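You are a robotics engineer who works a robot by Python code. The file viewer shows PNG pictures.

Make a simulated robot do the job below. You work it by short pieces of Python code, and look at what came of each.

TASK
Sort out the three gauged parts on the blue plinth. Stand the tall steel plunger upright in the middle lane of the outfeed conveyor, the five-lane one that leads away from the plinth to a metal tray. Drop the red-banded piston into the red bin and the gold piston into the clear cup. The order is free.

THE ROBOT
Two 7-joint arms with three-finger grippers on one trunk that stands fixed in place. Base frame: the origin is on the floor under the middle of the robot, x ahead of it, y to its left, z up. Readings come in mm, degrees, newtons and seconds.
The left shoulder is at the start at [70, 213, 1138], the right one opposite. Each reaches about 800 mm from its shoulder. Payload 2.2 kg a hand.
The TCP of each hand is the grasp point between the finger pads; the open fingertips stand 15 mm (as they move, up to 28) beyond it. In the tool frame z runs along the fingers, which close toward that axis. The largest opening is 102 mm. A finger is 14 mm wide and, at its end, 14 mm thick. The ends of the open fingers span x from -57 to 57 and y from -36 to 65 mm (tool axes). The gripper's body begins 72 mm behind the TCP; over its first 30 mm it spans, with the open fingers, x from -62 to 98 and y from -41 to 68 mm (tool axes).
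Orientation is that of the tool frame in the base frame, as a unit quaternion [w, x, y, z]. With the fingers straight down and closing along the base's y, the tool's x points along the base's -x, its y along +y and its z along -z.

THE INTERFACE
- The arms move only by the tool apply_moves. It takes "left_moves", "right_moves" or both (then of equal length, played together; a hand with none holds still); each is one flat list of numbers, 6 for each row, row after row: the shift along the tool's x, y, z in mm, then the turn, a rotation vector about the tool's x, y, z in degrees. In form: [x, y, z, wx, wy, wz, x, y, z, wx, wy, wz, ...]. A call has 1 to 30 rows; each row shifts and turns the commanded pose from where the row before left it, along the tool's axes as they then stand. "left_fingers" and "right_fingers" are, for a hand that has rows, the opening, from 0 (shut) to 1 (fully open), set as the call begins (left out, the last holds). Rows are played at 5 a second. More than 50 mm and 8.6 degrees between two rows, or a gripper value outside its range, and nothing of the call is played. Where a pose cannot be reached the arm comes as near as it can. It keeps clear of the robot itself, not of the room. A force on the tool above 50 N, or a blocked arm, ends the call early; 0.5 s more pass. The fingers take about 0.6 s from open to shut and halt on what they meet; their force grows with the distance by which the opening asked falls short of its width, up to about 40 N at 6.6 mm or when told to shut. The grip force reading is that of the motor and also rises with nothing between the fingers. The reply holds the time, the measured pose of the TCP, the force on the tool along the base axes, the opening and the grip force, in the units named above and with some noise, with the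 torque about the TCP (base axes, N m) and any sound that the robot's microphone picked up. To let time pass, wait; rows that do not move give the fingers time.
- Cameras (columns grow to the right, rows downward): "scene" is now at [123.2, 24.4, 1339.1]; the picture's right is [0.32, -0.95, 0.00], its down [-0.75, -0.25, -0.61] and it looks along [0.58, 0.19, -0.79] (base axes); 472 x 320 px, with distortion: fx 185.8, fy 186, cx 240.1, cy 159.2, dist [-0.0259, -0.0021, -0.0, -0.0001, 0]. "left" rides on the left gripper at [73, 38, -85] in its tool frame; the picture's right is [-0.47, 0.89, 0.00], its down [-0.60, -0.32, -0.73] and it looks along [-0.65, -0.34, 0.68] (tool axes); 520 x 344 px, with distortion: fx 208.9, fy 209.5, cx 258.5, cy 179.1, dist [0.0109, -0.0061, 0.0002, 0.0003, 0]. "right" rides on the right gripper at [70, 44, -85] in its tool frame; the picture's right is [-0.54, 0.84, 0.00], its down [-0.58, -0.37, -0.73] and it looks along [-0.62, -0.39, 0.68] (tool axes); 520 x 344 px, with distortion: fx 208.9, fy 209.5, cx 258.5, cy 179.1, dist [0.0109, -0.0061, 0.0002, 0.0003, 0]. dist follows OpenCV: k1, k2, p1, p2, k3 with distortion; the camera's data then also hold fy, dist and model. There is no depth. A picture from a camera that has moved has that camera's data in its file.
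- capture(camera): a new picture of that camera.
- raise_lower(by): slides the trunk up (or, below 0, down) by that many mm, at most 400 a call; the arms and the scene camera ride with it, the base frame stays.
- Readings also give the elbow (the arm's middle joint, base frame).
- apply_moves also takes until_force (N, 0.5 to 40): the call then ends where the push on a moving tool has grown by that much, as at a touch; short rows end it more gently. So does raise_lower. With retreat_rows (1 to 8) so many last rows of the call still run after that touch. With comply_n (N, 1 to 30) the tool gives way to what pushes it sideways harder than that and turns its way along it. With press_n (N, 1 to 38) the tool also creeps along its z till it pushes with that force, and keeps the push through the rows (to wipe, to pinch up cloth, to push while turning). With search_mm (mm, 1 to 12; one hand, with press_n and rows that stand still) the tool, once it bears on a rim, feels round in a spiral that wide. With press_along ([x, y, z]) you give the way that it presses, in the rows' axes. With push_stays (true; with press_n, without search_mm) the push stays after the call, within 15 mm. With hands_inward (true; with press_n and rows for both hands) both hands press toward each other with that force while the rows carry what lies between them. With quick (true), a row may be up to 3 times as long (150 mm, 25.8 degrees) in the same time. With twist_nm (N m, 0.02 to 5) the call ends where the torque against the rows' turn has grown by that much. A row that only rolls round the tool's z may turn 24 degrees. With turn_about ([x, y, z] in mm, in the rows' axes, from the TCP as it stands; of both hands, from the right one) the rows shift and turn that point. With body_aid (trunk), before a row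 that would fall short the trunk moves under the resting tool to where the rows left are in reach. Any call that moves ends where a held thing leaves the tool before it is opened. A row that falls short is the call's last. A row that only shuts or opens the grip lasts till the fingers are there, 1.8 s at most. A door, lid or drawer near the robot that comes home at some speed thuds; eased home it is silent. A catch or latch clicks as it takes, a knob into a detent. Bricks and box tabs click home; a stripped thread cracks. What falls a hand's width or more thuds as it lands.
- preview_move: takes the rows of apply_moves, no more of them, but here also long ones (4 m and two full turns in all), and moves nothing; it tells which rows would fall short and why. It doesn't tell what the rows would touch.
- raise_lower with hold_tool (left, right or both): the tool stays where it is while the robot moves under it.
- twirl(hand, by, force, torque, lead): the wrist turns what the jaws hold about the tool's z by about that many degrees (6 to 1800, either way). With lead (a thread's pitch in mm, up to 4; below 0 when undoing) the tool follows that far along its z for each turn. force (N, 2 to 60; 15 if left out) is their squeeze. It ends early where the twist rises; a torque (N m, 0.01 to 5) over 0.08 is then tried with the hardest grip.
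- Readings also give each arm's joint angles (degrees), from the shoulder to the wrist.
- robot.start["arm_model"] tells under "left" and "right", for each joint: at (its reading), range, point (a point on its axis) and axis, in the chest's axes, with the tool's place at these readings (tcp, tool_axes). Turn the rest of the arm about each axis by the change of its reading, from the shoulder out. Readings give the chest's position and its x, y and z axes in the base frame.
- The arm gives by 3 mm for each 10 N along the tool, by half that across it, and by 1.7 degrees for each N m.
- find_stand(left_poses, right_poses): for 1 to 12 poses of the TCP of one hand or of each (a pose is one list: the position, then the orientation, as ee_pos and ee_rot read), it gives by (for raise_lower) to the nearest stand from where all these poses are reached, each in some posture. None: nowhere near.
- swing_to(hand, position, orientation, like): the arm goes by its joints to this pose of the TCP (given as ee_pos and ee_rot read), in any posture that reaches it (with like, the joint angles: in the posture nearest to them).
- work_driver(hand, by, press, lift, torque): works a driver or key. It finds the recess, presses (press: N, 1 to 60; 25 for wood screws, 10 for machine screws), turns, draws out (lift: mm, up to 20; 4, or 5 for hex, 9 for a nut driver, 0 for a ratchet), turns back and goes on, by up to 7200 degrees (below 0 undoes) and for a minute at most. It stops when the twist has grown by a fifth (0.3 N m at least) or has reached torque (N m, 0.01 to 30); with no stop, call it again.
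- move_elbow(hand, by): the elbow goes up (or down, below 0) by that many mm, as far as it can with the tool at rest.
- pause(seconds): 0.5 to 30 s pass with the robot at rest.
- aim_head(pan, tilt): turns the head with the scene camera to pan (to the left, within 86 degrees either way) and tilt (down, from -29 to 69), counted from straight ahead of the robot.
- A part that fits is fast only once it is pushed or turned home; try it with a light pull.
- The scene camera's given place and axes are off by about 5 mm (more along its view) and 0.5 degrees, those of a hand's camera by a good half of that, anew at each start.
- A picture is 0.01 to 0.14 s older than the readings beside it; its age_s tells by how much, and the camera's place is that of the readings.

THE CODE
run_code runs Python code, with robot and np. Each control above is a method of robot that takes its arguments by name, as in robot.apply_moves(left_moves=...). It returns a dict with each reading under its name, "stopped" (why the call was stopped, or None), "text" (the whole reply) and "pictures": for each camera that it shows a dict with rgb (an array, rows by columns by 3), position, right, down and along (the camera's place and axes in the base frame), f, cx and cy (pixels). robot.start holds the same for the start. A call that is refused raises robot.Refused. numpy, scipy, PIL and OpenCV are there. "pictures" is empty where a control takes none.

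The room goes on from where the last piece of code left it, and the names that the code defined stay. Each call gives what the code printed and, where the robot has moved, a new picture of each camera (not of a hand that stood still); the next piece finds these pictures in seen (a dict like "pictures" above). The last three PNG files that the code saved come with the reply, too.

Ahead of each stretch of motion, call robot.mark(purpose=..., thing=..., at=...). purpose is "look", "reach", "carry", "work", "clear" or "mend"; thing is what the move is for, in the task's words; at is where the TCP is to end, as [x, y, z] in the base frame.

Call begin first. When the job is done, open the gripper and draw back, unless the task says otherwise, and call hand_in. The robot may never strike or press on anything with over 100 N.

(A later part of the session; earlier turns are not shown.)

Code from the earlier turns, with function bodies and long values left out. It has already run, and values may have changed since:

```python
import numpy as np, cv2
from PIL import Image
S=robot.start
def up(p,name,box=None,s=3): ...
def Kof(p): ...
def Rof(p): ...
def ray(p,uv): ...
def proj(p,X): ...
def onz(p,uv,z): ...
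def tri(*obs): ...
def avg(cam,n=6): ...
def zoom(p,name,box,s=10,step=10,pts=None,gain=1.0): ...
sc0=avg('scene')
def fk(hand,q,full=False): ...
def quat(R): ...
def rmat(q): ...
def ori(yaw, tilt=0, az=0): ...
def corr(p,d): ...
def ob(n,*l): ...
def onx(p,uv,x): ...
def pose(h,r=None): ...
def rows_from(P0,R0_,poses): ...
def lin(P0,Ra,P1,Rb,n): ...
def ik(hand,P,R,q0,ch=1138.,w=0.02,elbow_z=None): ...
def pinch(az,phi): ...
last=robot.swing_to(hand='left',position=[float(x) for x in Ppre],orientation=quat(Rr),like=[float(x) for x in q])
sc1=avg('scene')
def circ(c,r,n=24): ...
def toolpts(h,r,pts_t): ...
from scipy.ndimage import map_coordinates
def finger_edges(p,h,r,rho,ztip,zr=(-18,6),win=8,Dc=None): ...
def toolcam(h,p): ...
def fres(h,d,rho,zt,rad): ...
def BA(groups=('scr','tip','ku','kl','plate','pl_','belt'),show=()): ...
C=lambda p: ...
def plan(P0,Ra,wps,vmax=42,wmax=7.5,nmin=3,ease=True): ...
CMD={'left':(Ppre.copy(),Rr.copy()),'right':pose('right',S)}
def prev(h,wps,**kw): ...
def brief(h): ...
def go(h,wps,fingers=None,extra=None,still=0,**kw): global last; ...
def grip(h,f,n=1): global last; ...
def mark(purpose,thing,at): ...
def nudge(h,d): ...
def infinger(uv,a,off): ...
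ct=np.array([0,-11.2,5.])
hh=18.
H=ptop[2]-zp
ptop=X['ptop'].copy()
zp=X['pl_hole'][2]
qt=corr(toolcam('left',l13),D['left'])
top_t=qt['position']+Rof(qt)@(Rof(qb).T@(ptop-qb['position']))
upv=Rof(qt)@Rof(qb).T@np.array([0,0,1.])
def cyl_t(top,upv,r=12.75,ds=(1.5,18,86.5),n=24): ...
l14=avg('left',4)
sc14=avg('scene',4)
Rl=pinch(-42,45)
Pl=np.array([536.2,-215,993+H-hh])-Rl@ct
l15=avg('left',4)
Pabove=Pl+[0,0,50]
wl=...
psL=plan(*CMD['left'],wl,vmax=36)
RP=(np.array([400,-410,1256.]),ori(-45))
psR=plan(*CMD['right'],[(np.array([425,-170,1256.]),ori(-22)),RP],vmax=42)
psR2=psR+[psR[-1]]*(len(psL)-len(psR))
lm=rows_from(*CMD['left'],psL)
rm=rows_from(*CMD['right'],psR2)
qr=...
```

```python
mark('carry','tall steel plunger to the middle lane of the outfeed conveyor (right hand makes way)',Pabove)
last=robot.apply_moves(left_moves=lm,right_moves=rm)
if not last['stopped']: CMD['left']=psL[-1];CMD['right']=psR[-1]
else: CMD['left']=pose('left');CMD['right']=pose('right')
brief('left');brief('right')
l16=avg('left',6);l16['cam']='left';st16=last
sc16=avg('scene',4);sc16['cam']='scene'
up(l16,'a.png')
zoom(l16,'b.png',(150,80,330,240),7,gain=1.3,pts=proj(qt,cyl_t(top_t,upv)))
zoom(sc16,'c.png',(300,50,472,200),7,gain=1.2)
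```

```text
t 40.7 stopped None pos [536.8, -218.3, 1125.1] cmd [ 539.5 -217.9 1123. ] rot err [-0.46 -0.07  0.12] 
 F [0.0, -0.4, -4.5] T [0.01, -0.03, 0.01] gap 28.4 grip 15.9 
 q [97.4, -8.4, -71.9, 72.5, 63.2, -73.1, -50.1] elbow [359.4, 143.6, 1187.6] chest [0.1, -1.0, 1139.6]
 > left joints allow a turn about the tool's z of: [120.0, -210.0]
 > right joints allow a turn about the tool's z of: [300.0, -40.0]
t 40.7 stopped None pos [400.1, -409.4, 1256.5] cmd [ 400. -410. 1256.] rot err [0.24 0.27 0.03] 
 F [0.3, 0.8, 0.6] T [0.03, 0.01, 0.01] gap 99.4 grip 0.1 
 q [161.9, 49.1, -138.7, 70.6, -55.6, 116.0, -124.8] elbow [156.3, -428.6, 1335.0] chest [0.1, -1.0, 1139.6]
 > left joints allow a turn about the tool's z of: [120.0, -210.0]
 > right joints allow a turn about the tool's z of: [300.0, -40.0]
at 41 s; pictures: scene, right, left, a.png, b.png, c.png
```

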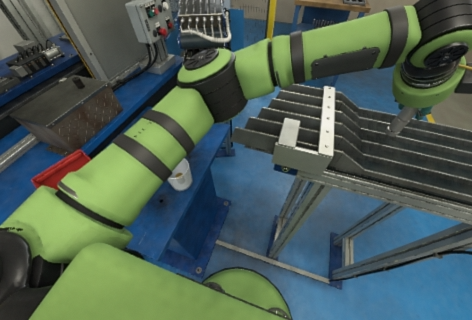

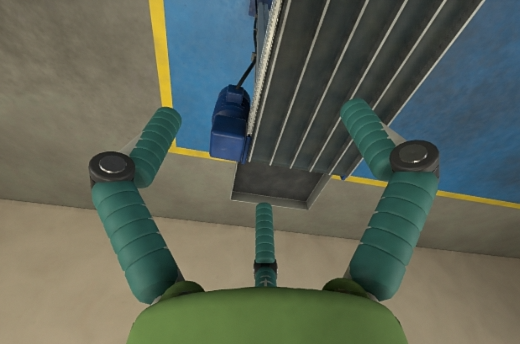

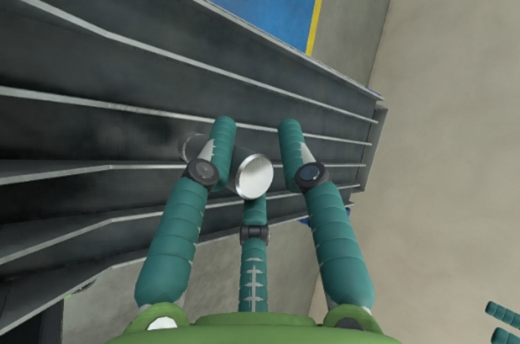

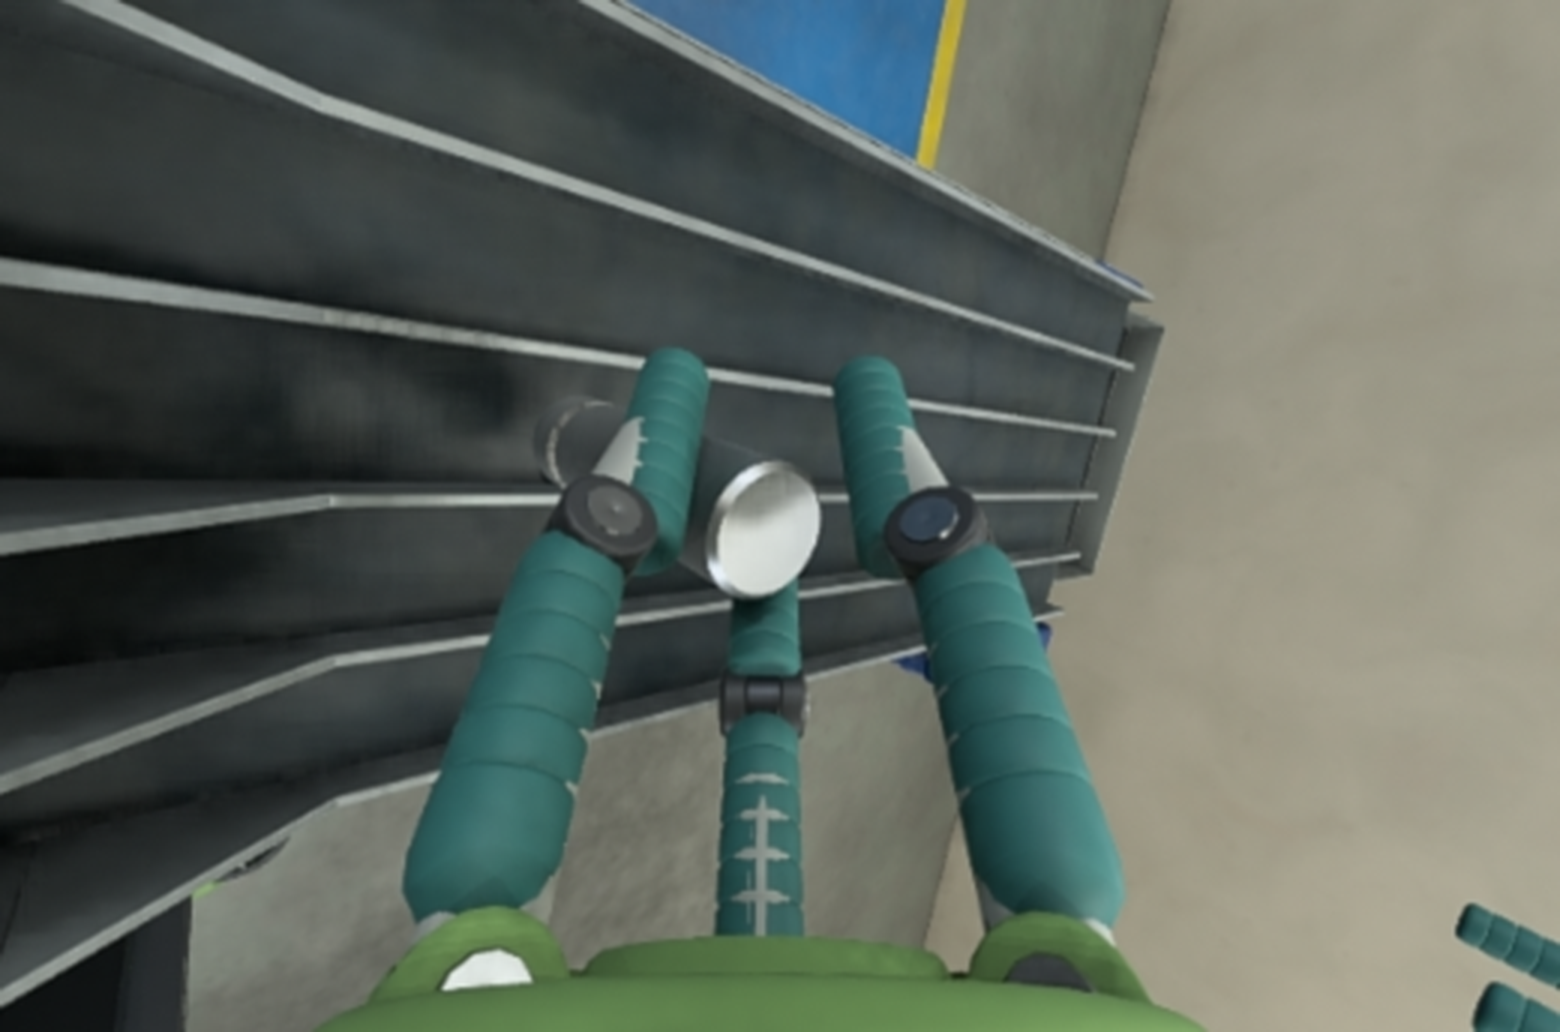

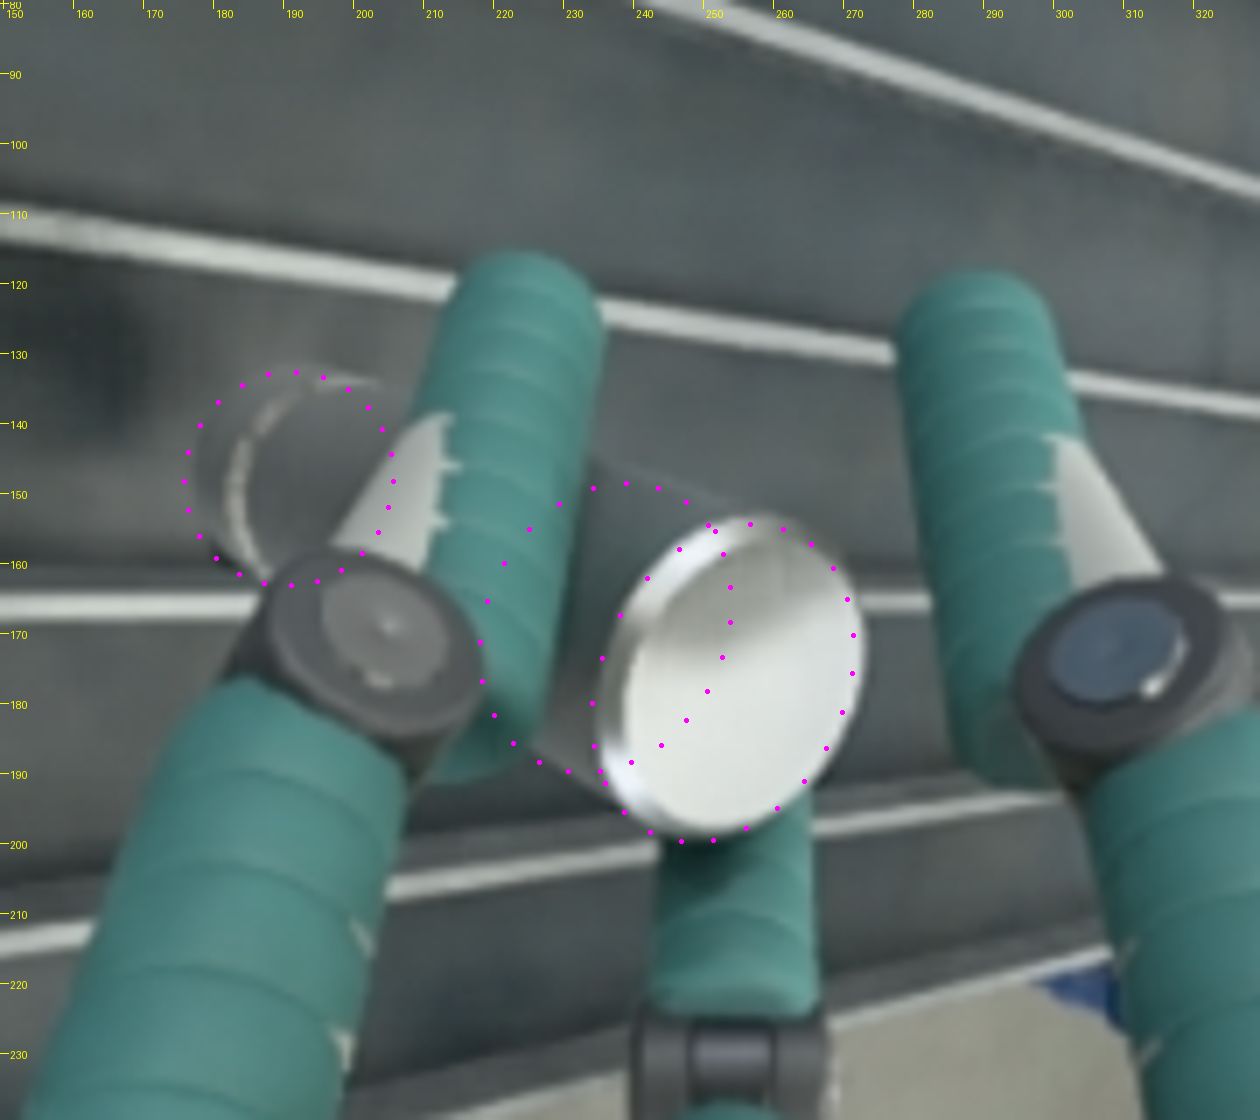

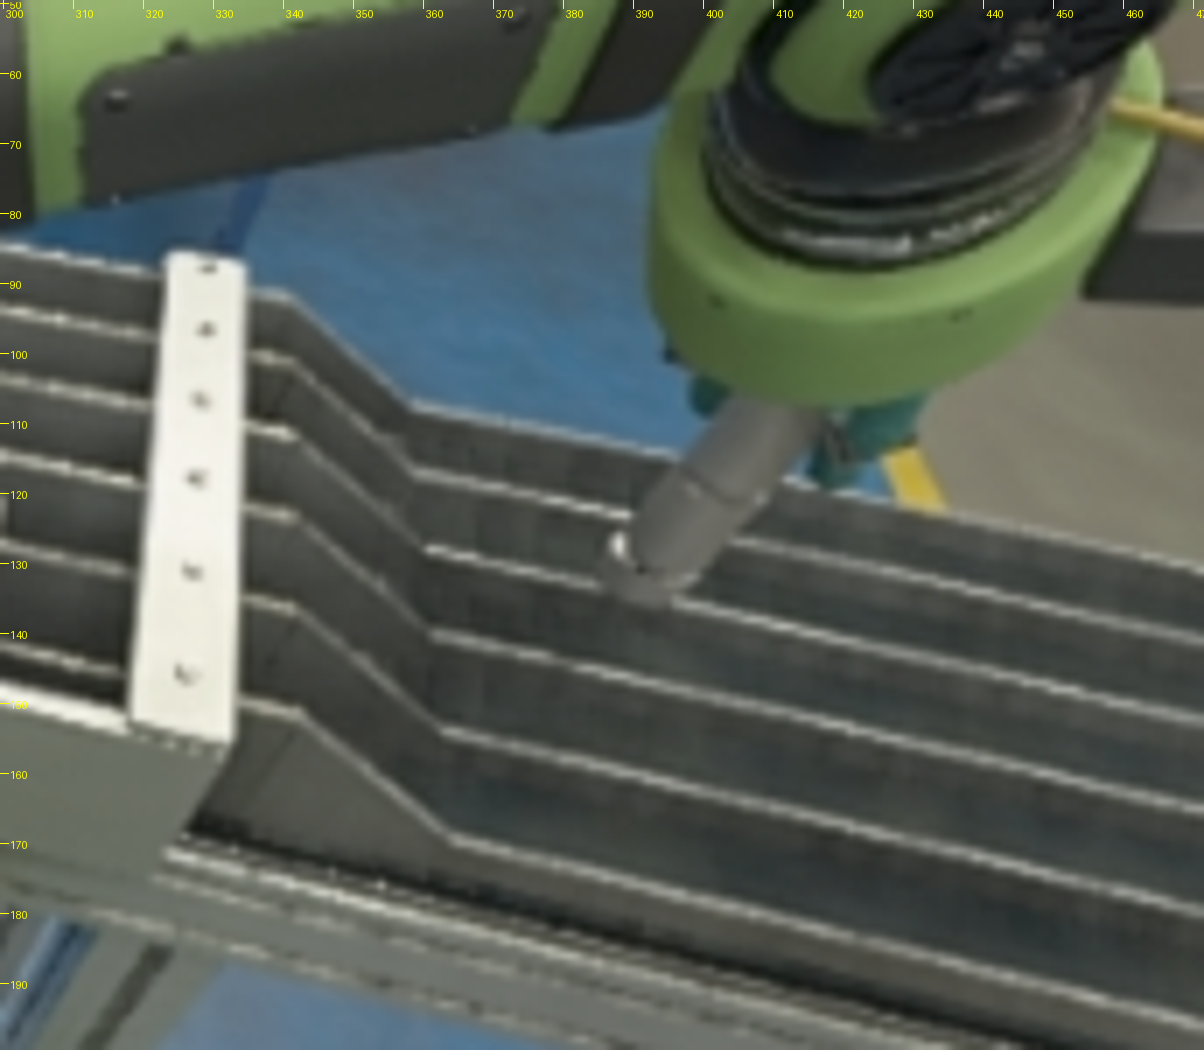

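```python
zoom(l16,'a.png',(60,15,180,290),5,gain=1.6)
g=l16['rgb'].astype(float).mean(2)
def line_v(u,v0,w=6):
    vs=np.arange(int(v0)-w,int(v0)+w+1); c=g[vs,u-1:u+2].mean(1); c=np.clip(c-(c.min()+0.45*(c.max()-c.min())),0,None); return (vs*c).sum()/c.sum()
for i,(u,v) in zip([4,3,2,1],[(107,33.5),(108,105.5),(109.5,166.3),(110.3,220)]): ob('kl%d'%i,(l16,(u,v)))
ob('kl0',(l16,(111.3,267)),(sc0,(365.3,168.6)))
D,X=BA(show=('kl','scr2','scr3'))
zd=X['kl2'][2]; q=C(l16)
for i in [1,2,3,4]:
    out=[]
    for y in [-175,-200,-215,-235,-300,-340,-400]:
        uv=proj(q,[X['kl%d'%i][0],y,zd]); u=int(round(uv[0]))
        out.append(round(onz(q,(u,line_v(u,uv[1])),zd)[0],1))
    print(i,out)
qt=corr(toolcam('left',l16),D['left'])
T=lambda pt:q['position']+Rof(q)@(Rof(qt).T@(np.array(pt)-qt['position']))
print('cam',q['position'],'top',T(top_t),'base',T(top_t-86.5*upv))
```

```text
scene [ 0.26 -3.91 -2.03 -0.2   0.16  0.08]
left [ 1.32  0.69 -1.01  0.24  0.32 -0.11]
right [ -1.69   2.58 -11.     0.13   0.2    0.54]
scr2 [ 513.2  -64.1 1063.2] [1.3 1.3 2.1] [[0.1, -0.0], [0.1, -0.1]]
scr3 [ 558.6  -64.4 1063.2] [1.5 1.4 2.1] [[0.0, 0.0], [0.0, 0.0]]
kl1 [ 466.6 -158.9 1021.4] [0.7 1.  1.9] [[-0.0, 0.2], [-0.1, -0.0], [-0.0, -0.1]]
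kl2 [ 512.2 -159.1 1021.2] [0.7 1.1 1.9] [[0.1, -0.1], [-0.0, -0.0], [-0.0, 0.0]]
kl3 [ 557.4 -159.  1021.2] [0.8 1.1 1.9] [[0.2, 0.1], [-0.1, 0.0], [-0.1, -0.0]]
kl4 [ 603.6 -159.3 1021.1] [1.  1.1 1.9] [[0.2, -0.1], [-0.2, 0.1], [-0.1, 0.0]]
kl5 [ 647.9 -159.4 1021.2] [1.7 1.5 1.9] [[-0.0, -0.1], [-0.1, -0.1]]
kl0 [ 421.  -159.  1021.3] [0.9 1.1 1.9] [[0.1, -0.0], [-0.3, 0.0]]
1 [np.float64(466.3), np.float64(466.7), np.float64(463.5), np.float64(471.5), np.float64(474.4), np.float64(466.7), np.float64(466.4)]
2 [np.float64(512.0), np.float64(512.1), np.float64(512.2), np.float64(511.7), np.float64(520.5), np.float64(512.4), np.float64(519.3)]
3 [np.float64(557.7), np.float64(558.0), np.float64(557.9), np.float64(558.0), np.float64(558.1), np.float64(564.2), np.float64(558.6)]
4 [np.float64(603.5), np.float64(603.7), np.float64(603.6), np.float64(603.7), np.float64(604.0), np.float64(604.1), np.float64(604.4)]
cam [ 560.63400439 -140.88411557 1214.73520929] top [ 532.97556226 -213.91169583 1131.32751139] base [ 533.43639569 -214.20443005 1044.82923431]
at 41 s; pictures: a.png
```

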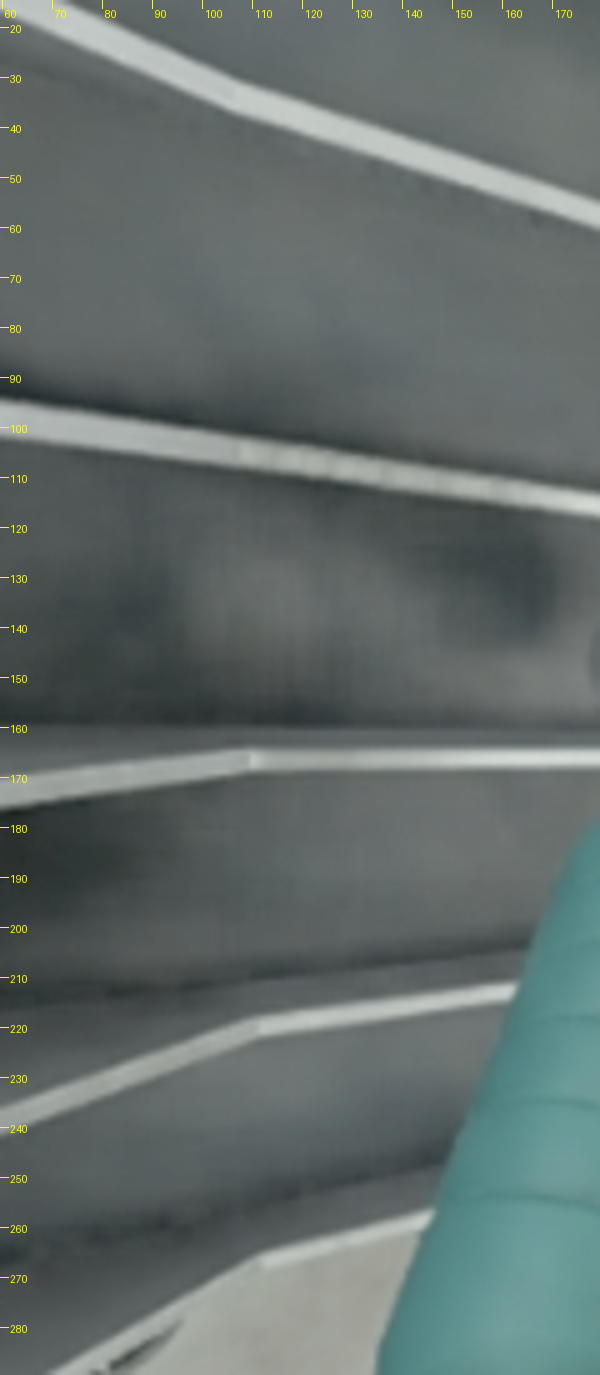

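```python
for x,uv in [(513.6,(115,160)),(468.2,(115,210)),(422.6,(115,256.3))]: print(onx(q,uv,x).round(1))
print('outer face',onx(C(sc0),(400,176.5),419.5).round(1),onx(C(sc0),(394.5,184),419.5).round(1))
# belt texture: scene picture at the start against now
def rect(p,z=995):
    ys=np.arange(-420,-170,1.);xs=np.arange(425,515,1.);G=np.array([[x,y,z] for x in xs[::-1] for y in ys[::-1]])
    uv=proj(C(p),G); g=p['rgb'].astype(float).mean(2); return map_coordinates(g,[uv[:,1],uv[:,0]],order=1).reshape(len(xs),len(ys))
ims=[rect(p) for p in (sc0,sc1,sc14,sc16)]
im=np.vstack([np.clip((a/np.median(a)-0.7)*400,0,255) for a in ims]).astype(np.uint8)
Image.fromarray(im).resize((1000,1440),Image.BICUBIC).save('a.png')
```

```text
[ 513.6 -164.6 1005. ]
[ 468.2 -163.9 1006.1]
[ 422.6 -163.1 1008.9]
outer face [ 419.5 -226.2 1025. ] [ 419.5 -232.2  997.7]
at 41 s; pictures: a.png
```

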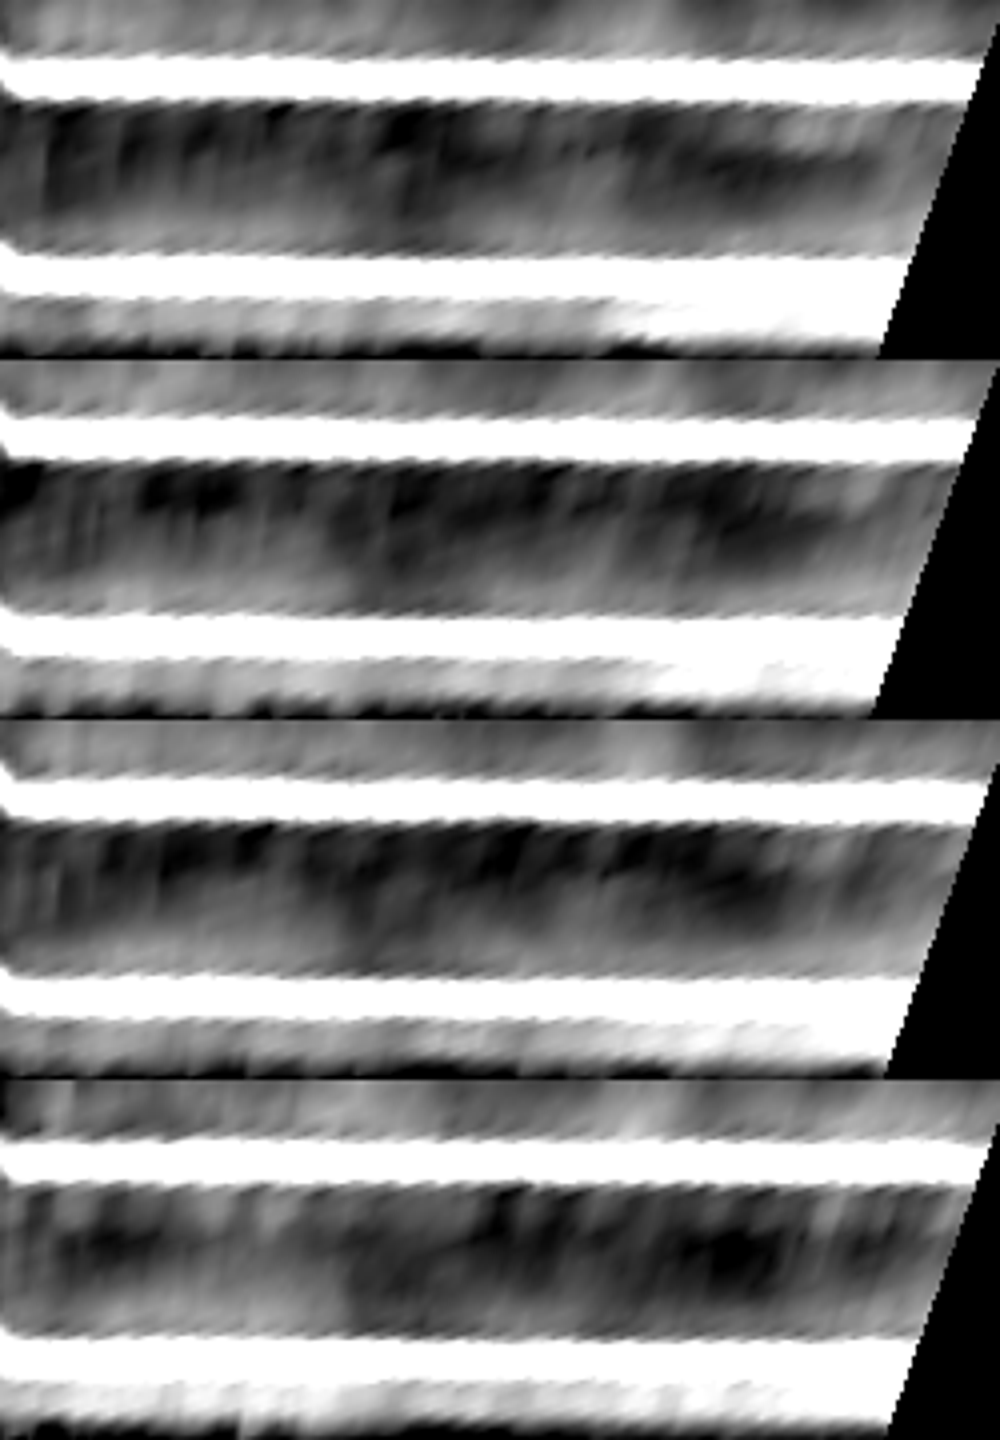

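```python
dz=[3,5,5,5,5,5,4,2.5]+[0.9]*22
P0,Rc0=CMD['left']; cum=np.cumsum(dz)
ps=[(P0+[1.6*min(1,c/20),0,-c],Rc0) for c in cum]
mark('carry','tall steel plunger, set down in the middle lane',np.array(last['left_ee_pos'])+[1.6,0,-42])
last=robot.apply_moves(left_moves=rows_from(P0,Rc0,ps),until_force=2.5)
CMD['left']=pose('left') if last['stopped'] else ps[-1]
brief('left')
l17=avg('left',5);l17['cam']='left';st17=last
sc17=avg('scene',4);sc17['cam']='scene'
q=C(l17);print('top',T(top_t),'base',T(top_t-86.5*upv))
zoom(l17,'a.png',(130,70,330,250),6,gain=1.5,pts=proj(qt,cyl_t(top_t,upv)))
zoom(sc17,'b.png',(330,80,450,180),9,gain=1.3)
```

```text
t 45.0 stopped stopped in row 19 (left hand): the force on the tool changed by as much as was asked; the commanded pose now lies on the row's line, as far along as the tool got pos [539.4, -216.2, 1085.5] cmd [ 539.4 -216.2 1085.5] rot err [0. 0. 0.] 
 F [0.7, -1.0, 0.2] T [-0.04, 0.01, -0.03] gap 28.4 grip 15.7 
 q [93.0, -7.3, -74.6, 75.2, 59.6, -70.5, -48.2] elbow [362.8, 147.5, 1163.8] chest [-0.2, -0.8, 1139.5]
 > left joints allow a turn about the tool's z of: [130.0, -190.0]
 > stopped in row 19 (left hand): the force on the tool changed by as much as was asked; the commanded pose now lies on the row's line, as far along as the tool got
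top [ 536.23485589 -213.73013626 1090.24443101] base [ 536.78729337 -213.92999695 1003.74642601]
at 45 s; pictures: scene, left, a.png, b.png
```

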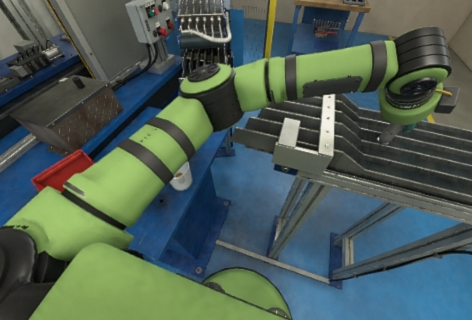

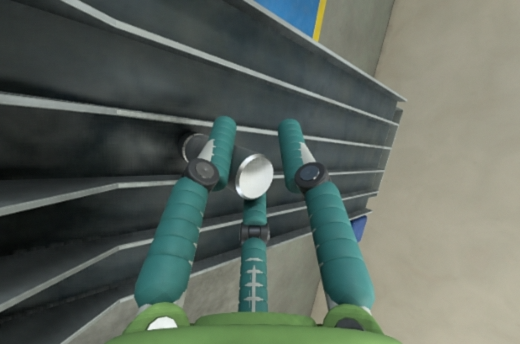

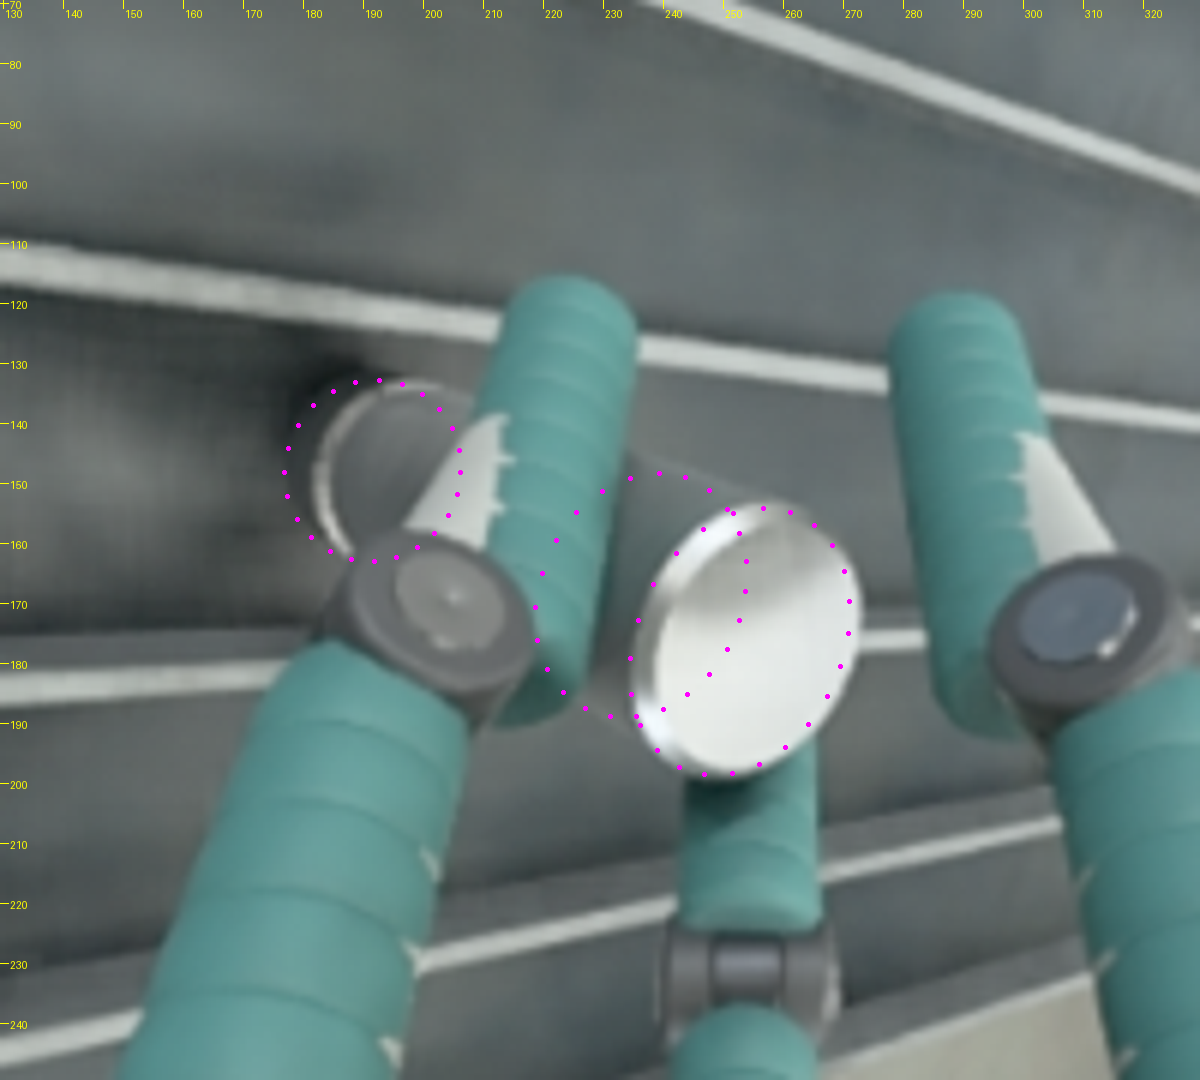

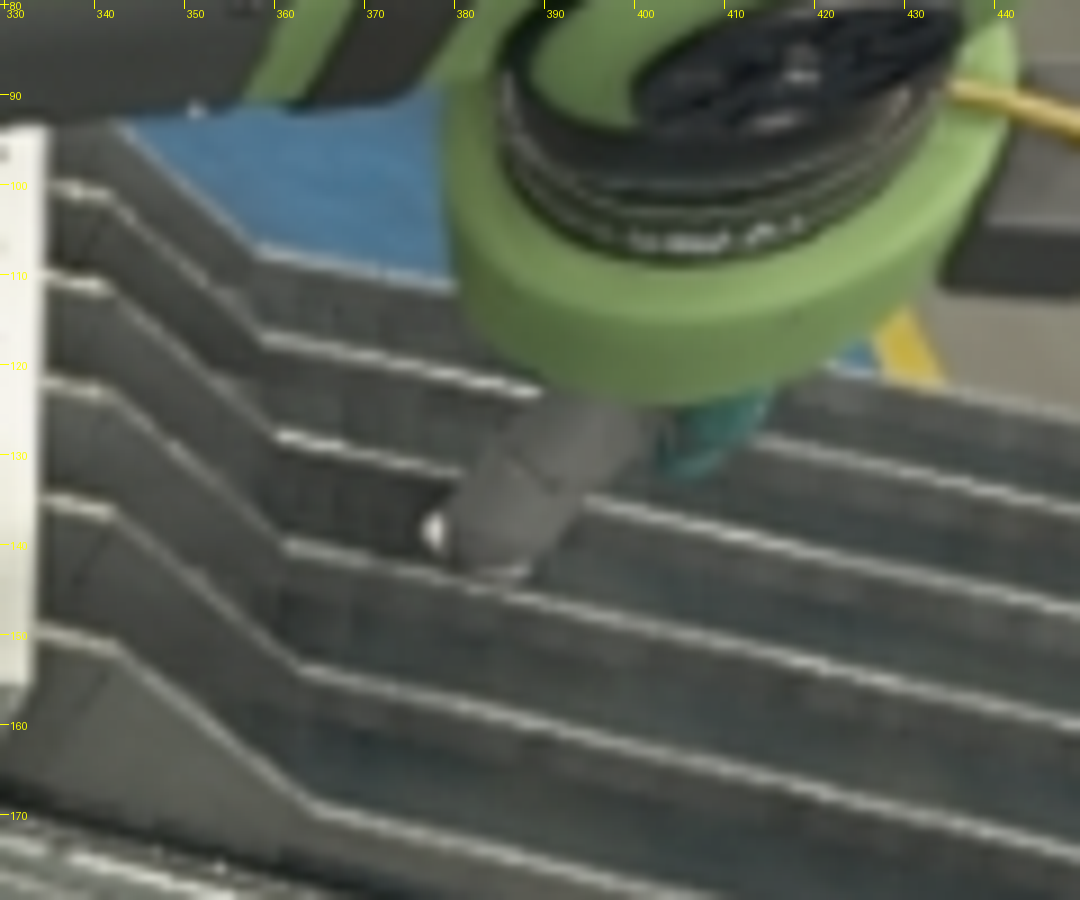

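```python
P0,Rc0=CMD['left']
Pend=P0-Rc0[:,2]*70+[-15,45,85]
mark('clear','tall steel plunger',Pend)
grip('left',0.56)
l18=avg('left',4);l18['cam']='left'
zoom(l18,'a.png',(130,70,330,250),6,gain=1.5,pts=proj(qt,cyl_t(top_t,upv)))
wps=[(P0-Rc0[:,2]*60,Rc0),(Pend,Rc0)]
ps=prev('left',wps,vmax=30);print(np.array([p for p,_ in ps]).round(0))
```

```text
t 45.5 stopped None pos [539.4, -216.1, 1085.4] cmd [ 539.4 -216.2 1085.5] rot err [0. 0. 0.] 
 F [0.0, 0.2, -0.3] T [-0.02, 0.03, -0.01] gap 55.4 grip 0.0 
 q [93.0, -7.3, -74.6, 75.2, 59.6, -70.5, -48.2] elbow [362.8, 147.5, 1163.8] chest [-0.3, -0.7, 1139.5]
 > left joints allow a turn about the tool's z of: [130.0, -190.0]
8 rows: every row is in reach
[[ 535. -213. 1090.]
 [ 522. -203. 1104.]
 [ 509. -189. 1126.]
 [ 500. -175. 1149.]
 [ 493. -161. 1174.]
 [ 489. -148. 1199.]
 [ 488. -140. 1215.]
 [ 487. -138. 1220.]]
at 46 s; pictures: scene, left, a.png
```

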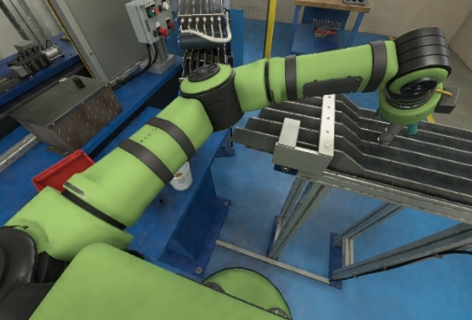

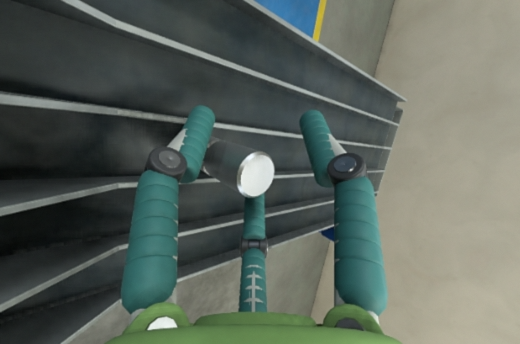

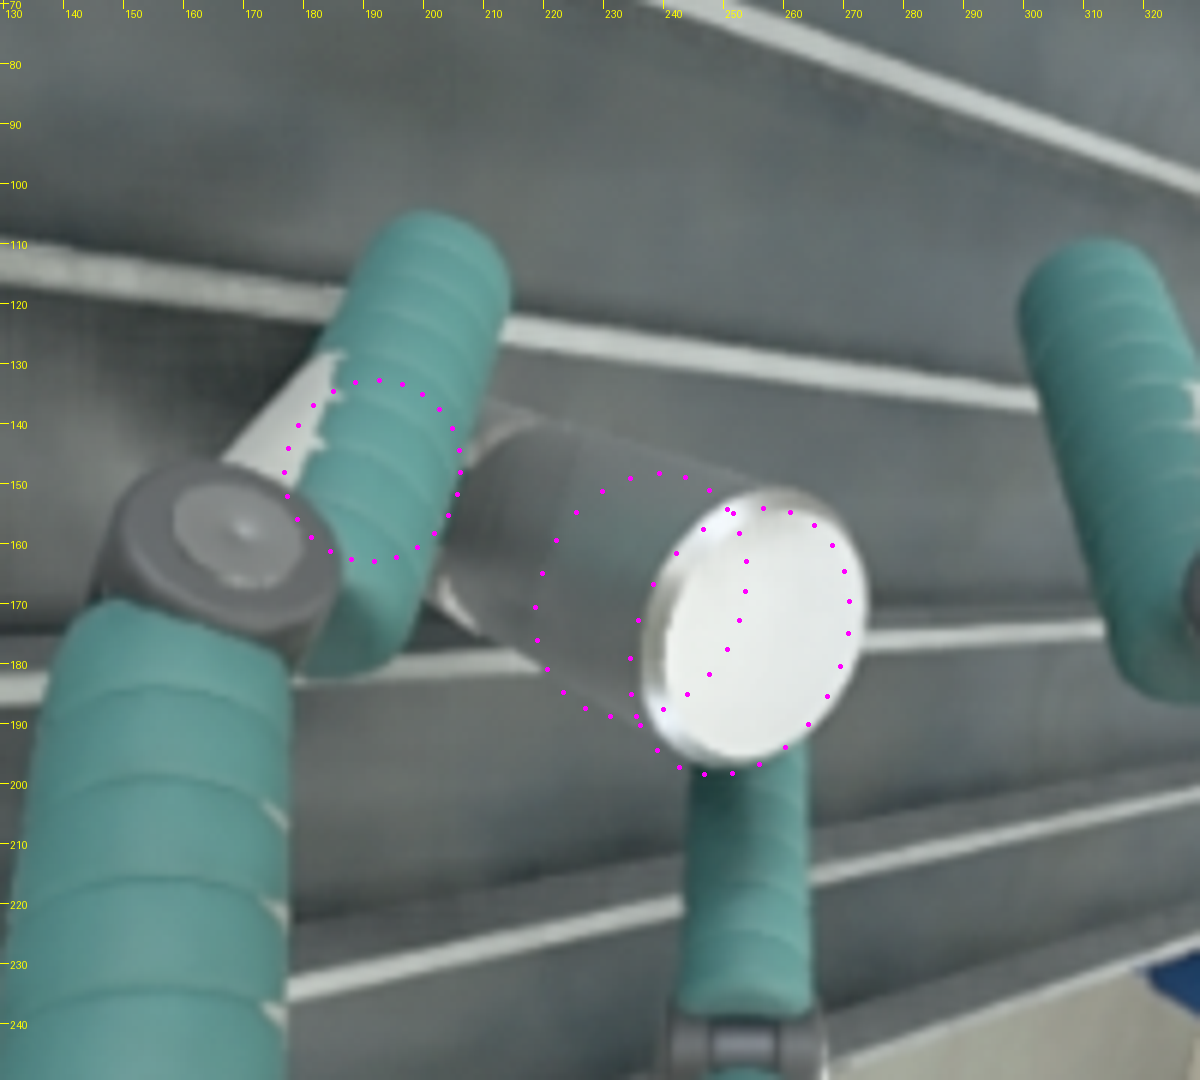

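```python
mark('clear','tall steel plunger',Pend)
go('left',wps,fingers=1.0,vmax=30)
l19=avg('left',5);l19['cam']='left'
sc19=avg('scene',5);sc19['cam']='scene'
pb=np.array([537.3,-214.5,1003.7])
pts=np.vstack([circ(pb,12.75,12),circ(pb+[0,0,86.5],12.75,12)])
zoom(l19,'a.png',(90,10,330,190),6,gain=1.4,pts=proj(C(l19),pts))
up(sc19,'b.png')
```

```text
t 47.7 stopped None pos [488.5, -136.7, 1220.0] cmd [ 487.4 -137.9 1219.7] rot err [-0. -0. -0.] 
 F [-0.5, 0.2, -0.5] T [0.01, 0.01, 0.03] gap 100.0 grip 0.1 
 q [104.7, 3.3, -61.6, 88.3, 72.5, -86.9, -47.2] elbow [359.1, 202.6, 1229.9] chest [-0.3, -0.7, 1139.6]
 > left joints allow a turn about the tool's z of: [120.0, -240.0]
at 48 s; pictures: scene, left, a.png, b.png
```

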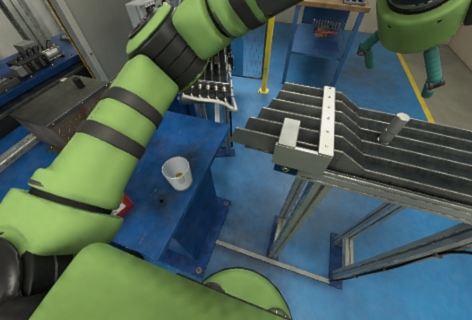

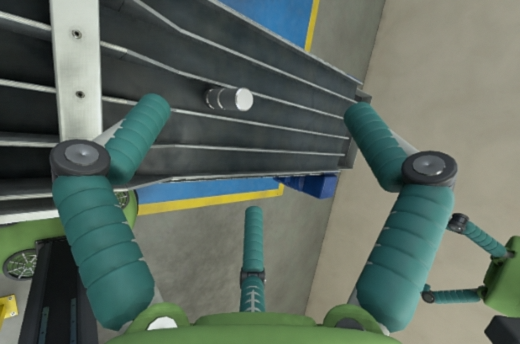

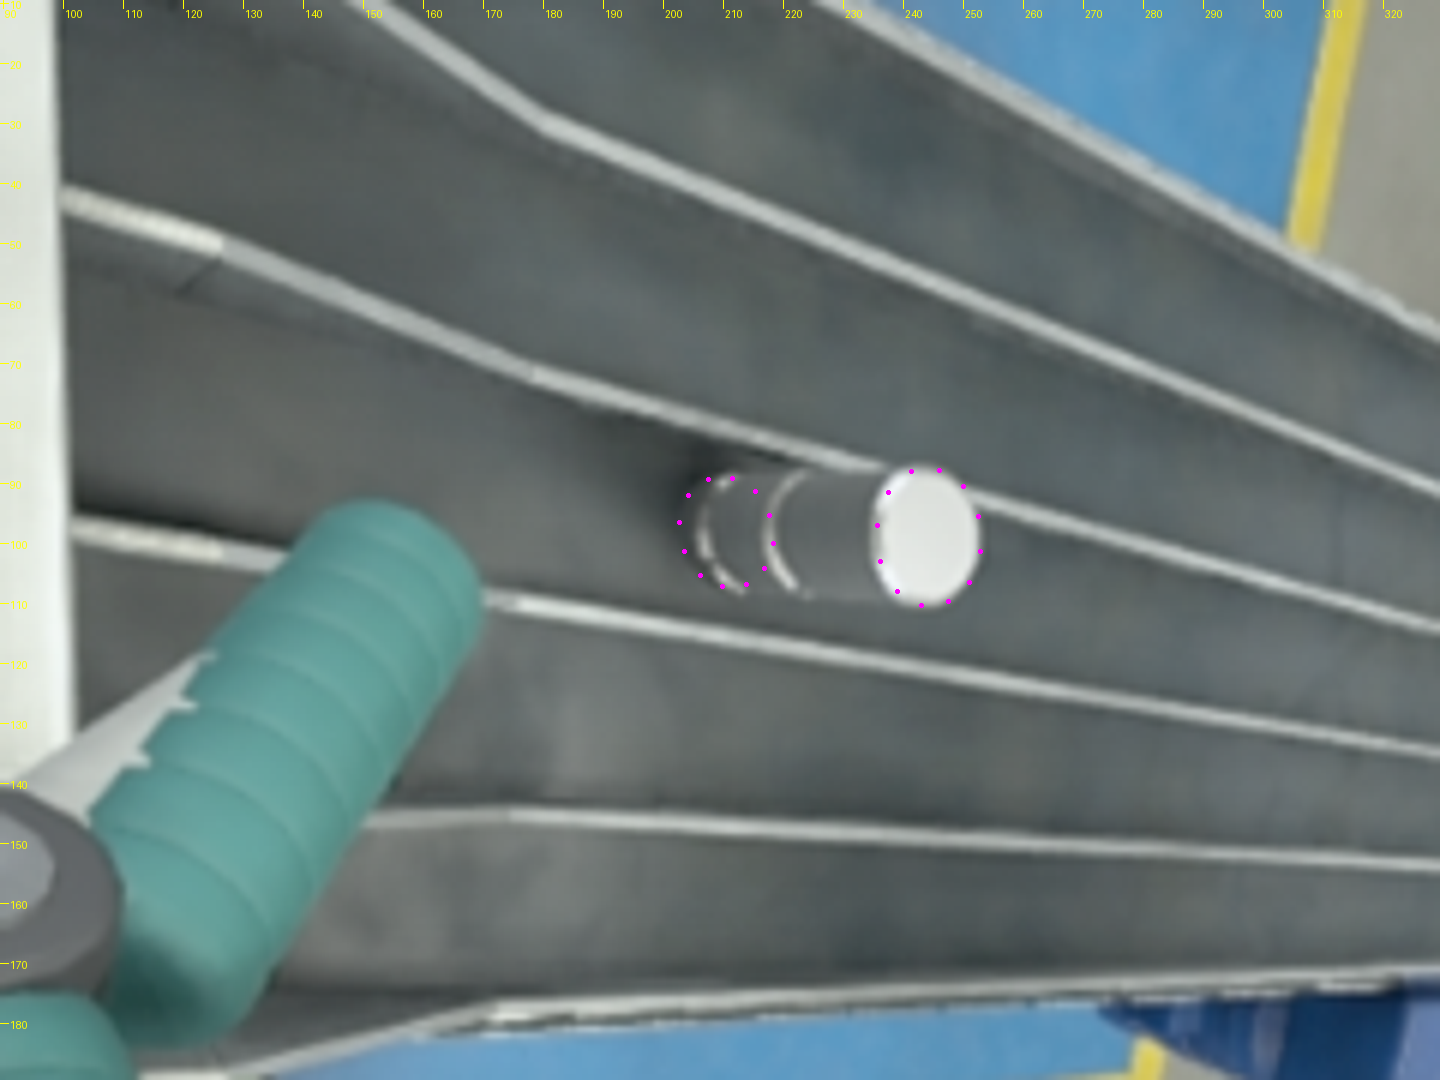

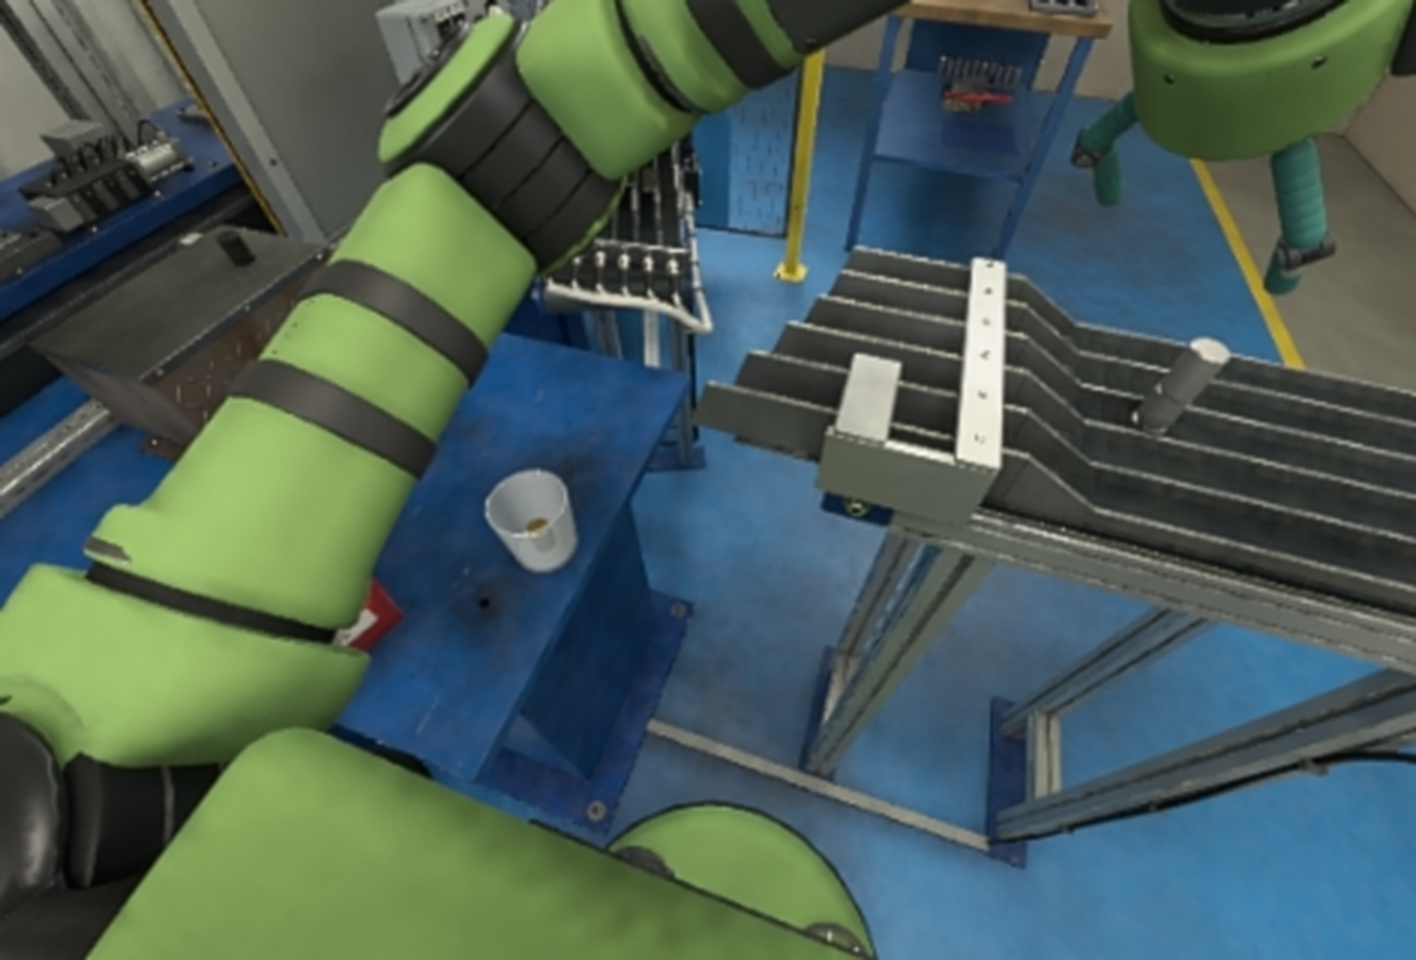

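Request:
hand_in()

```text
Handed in.
```

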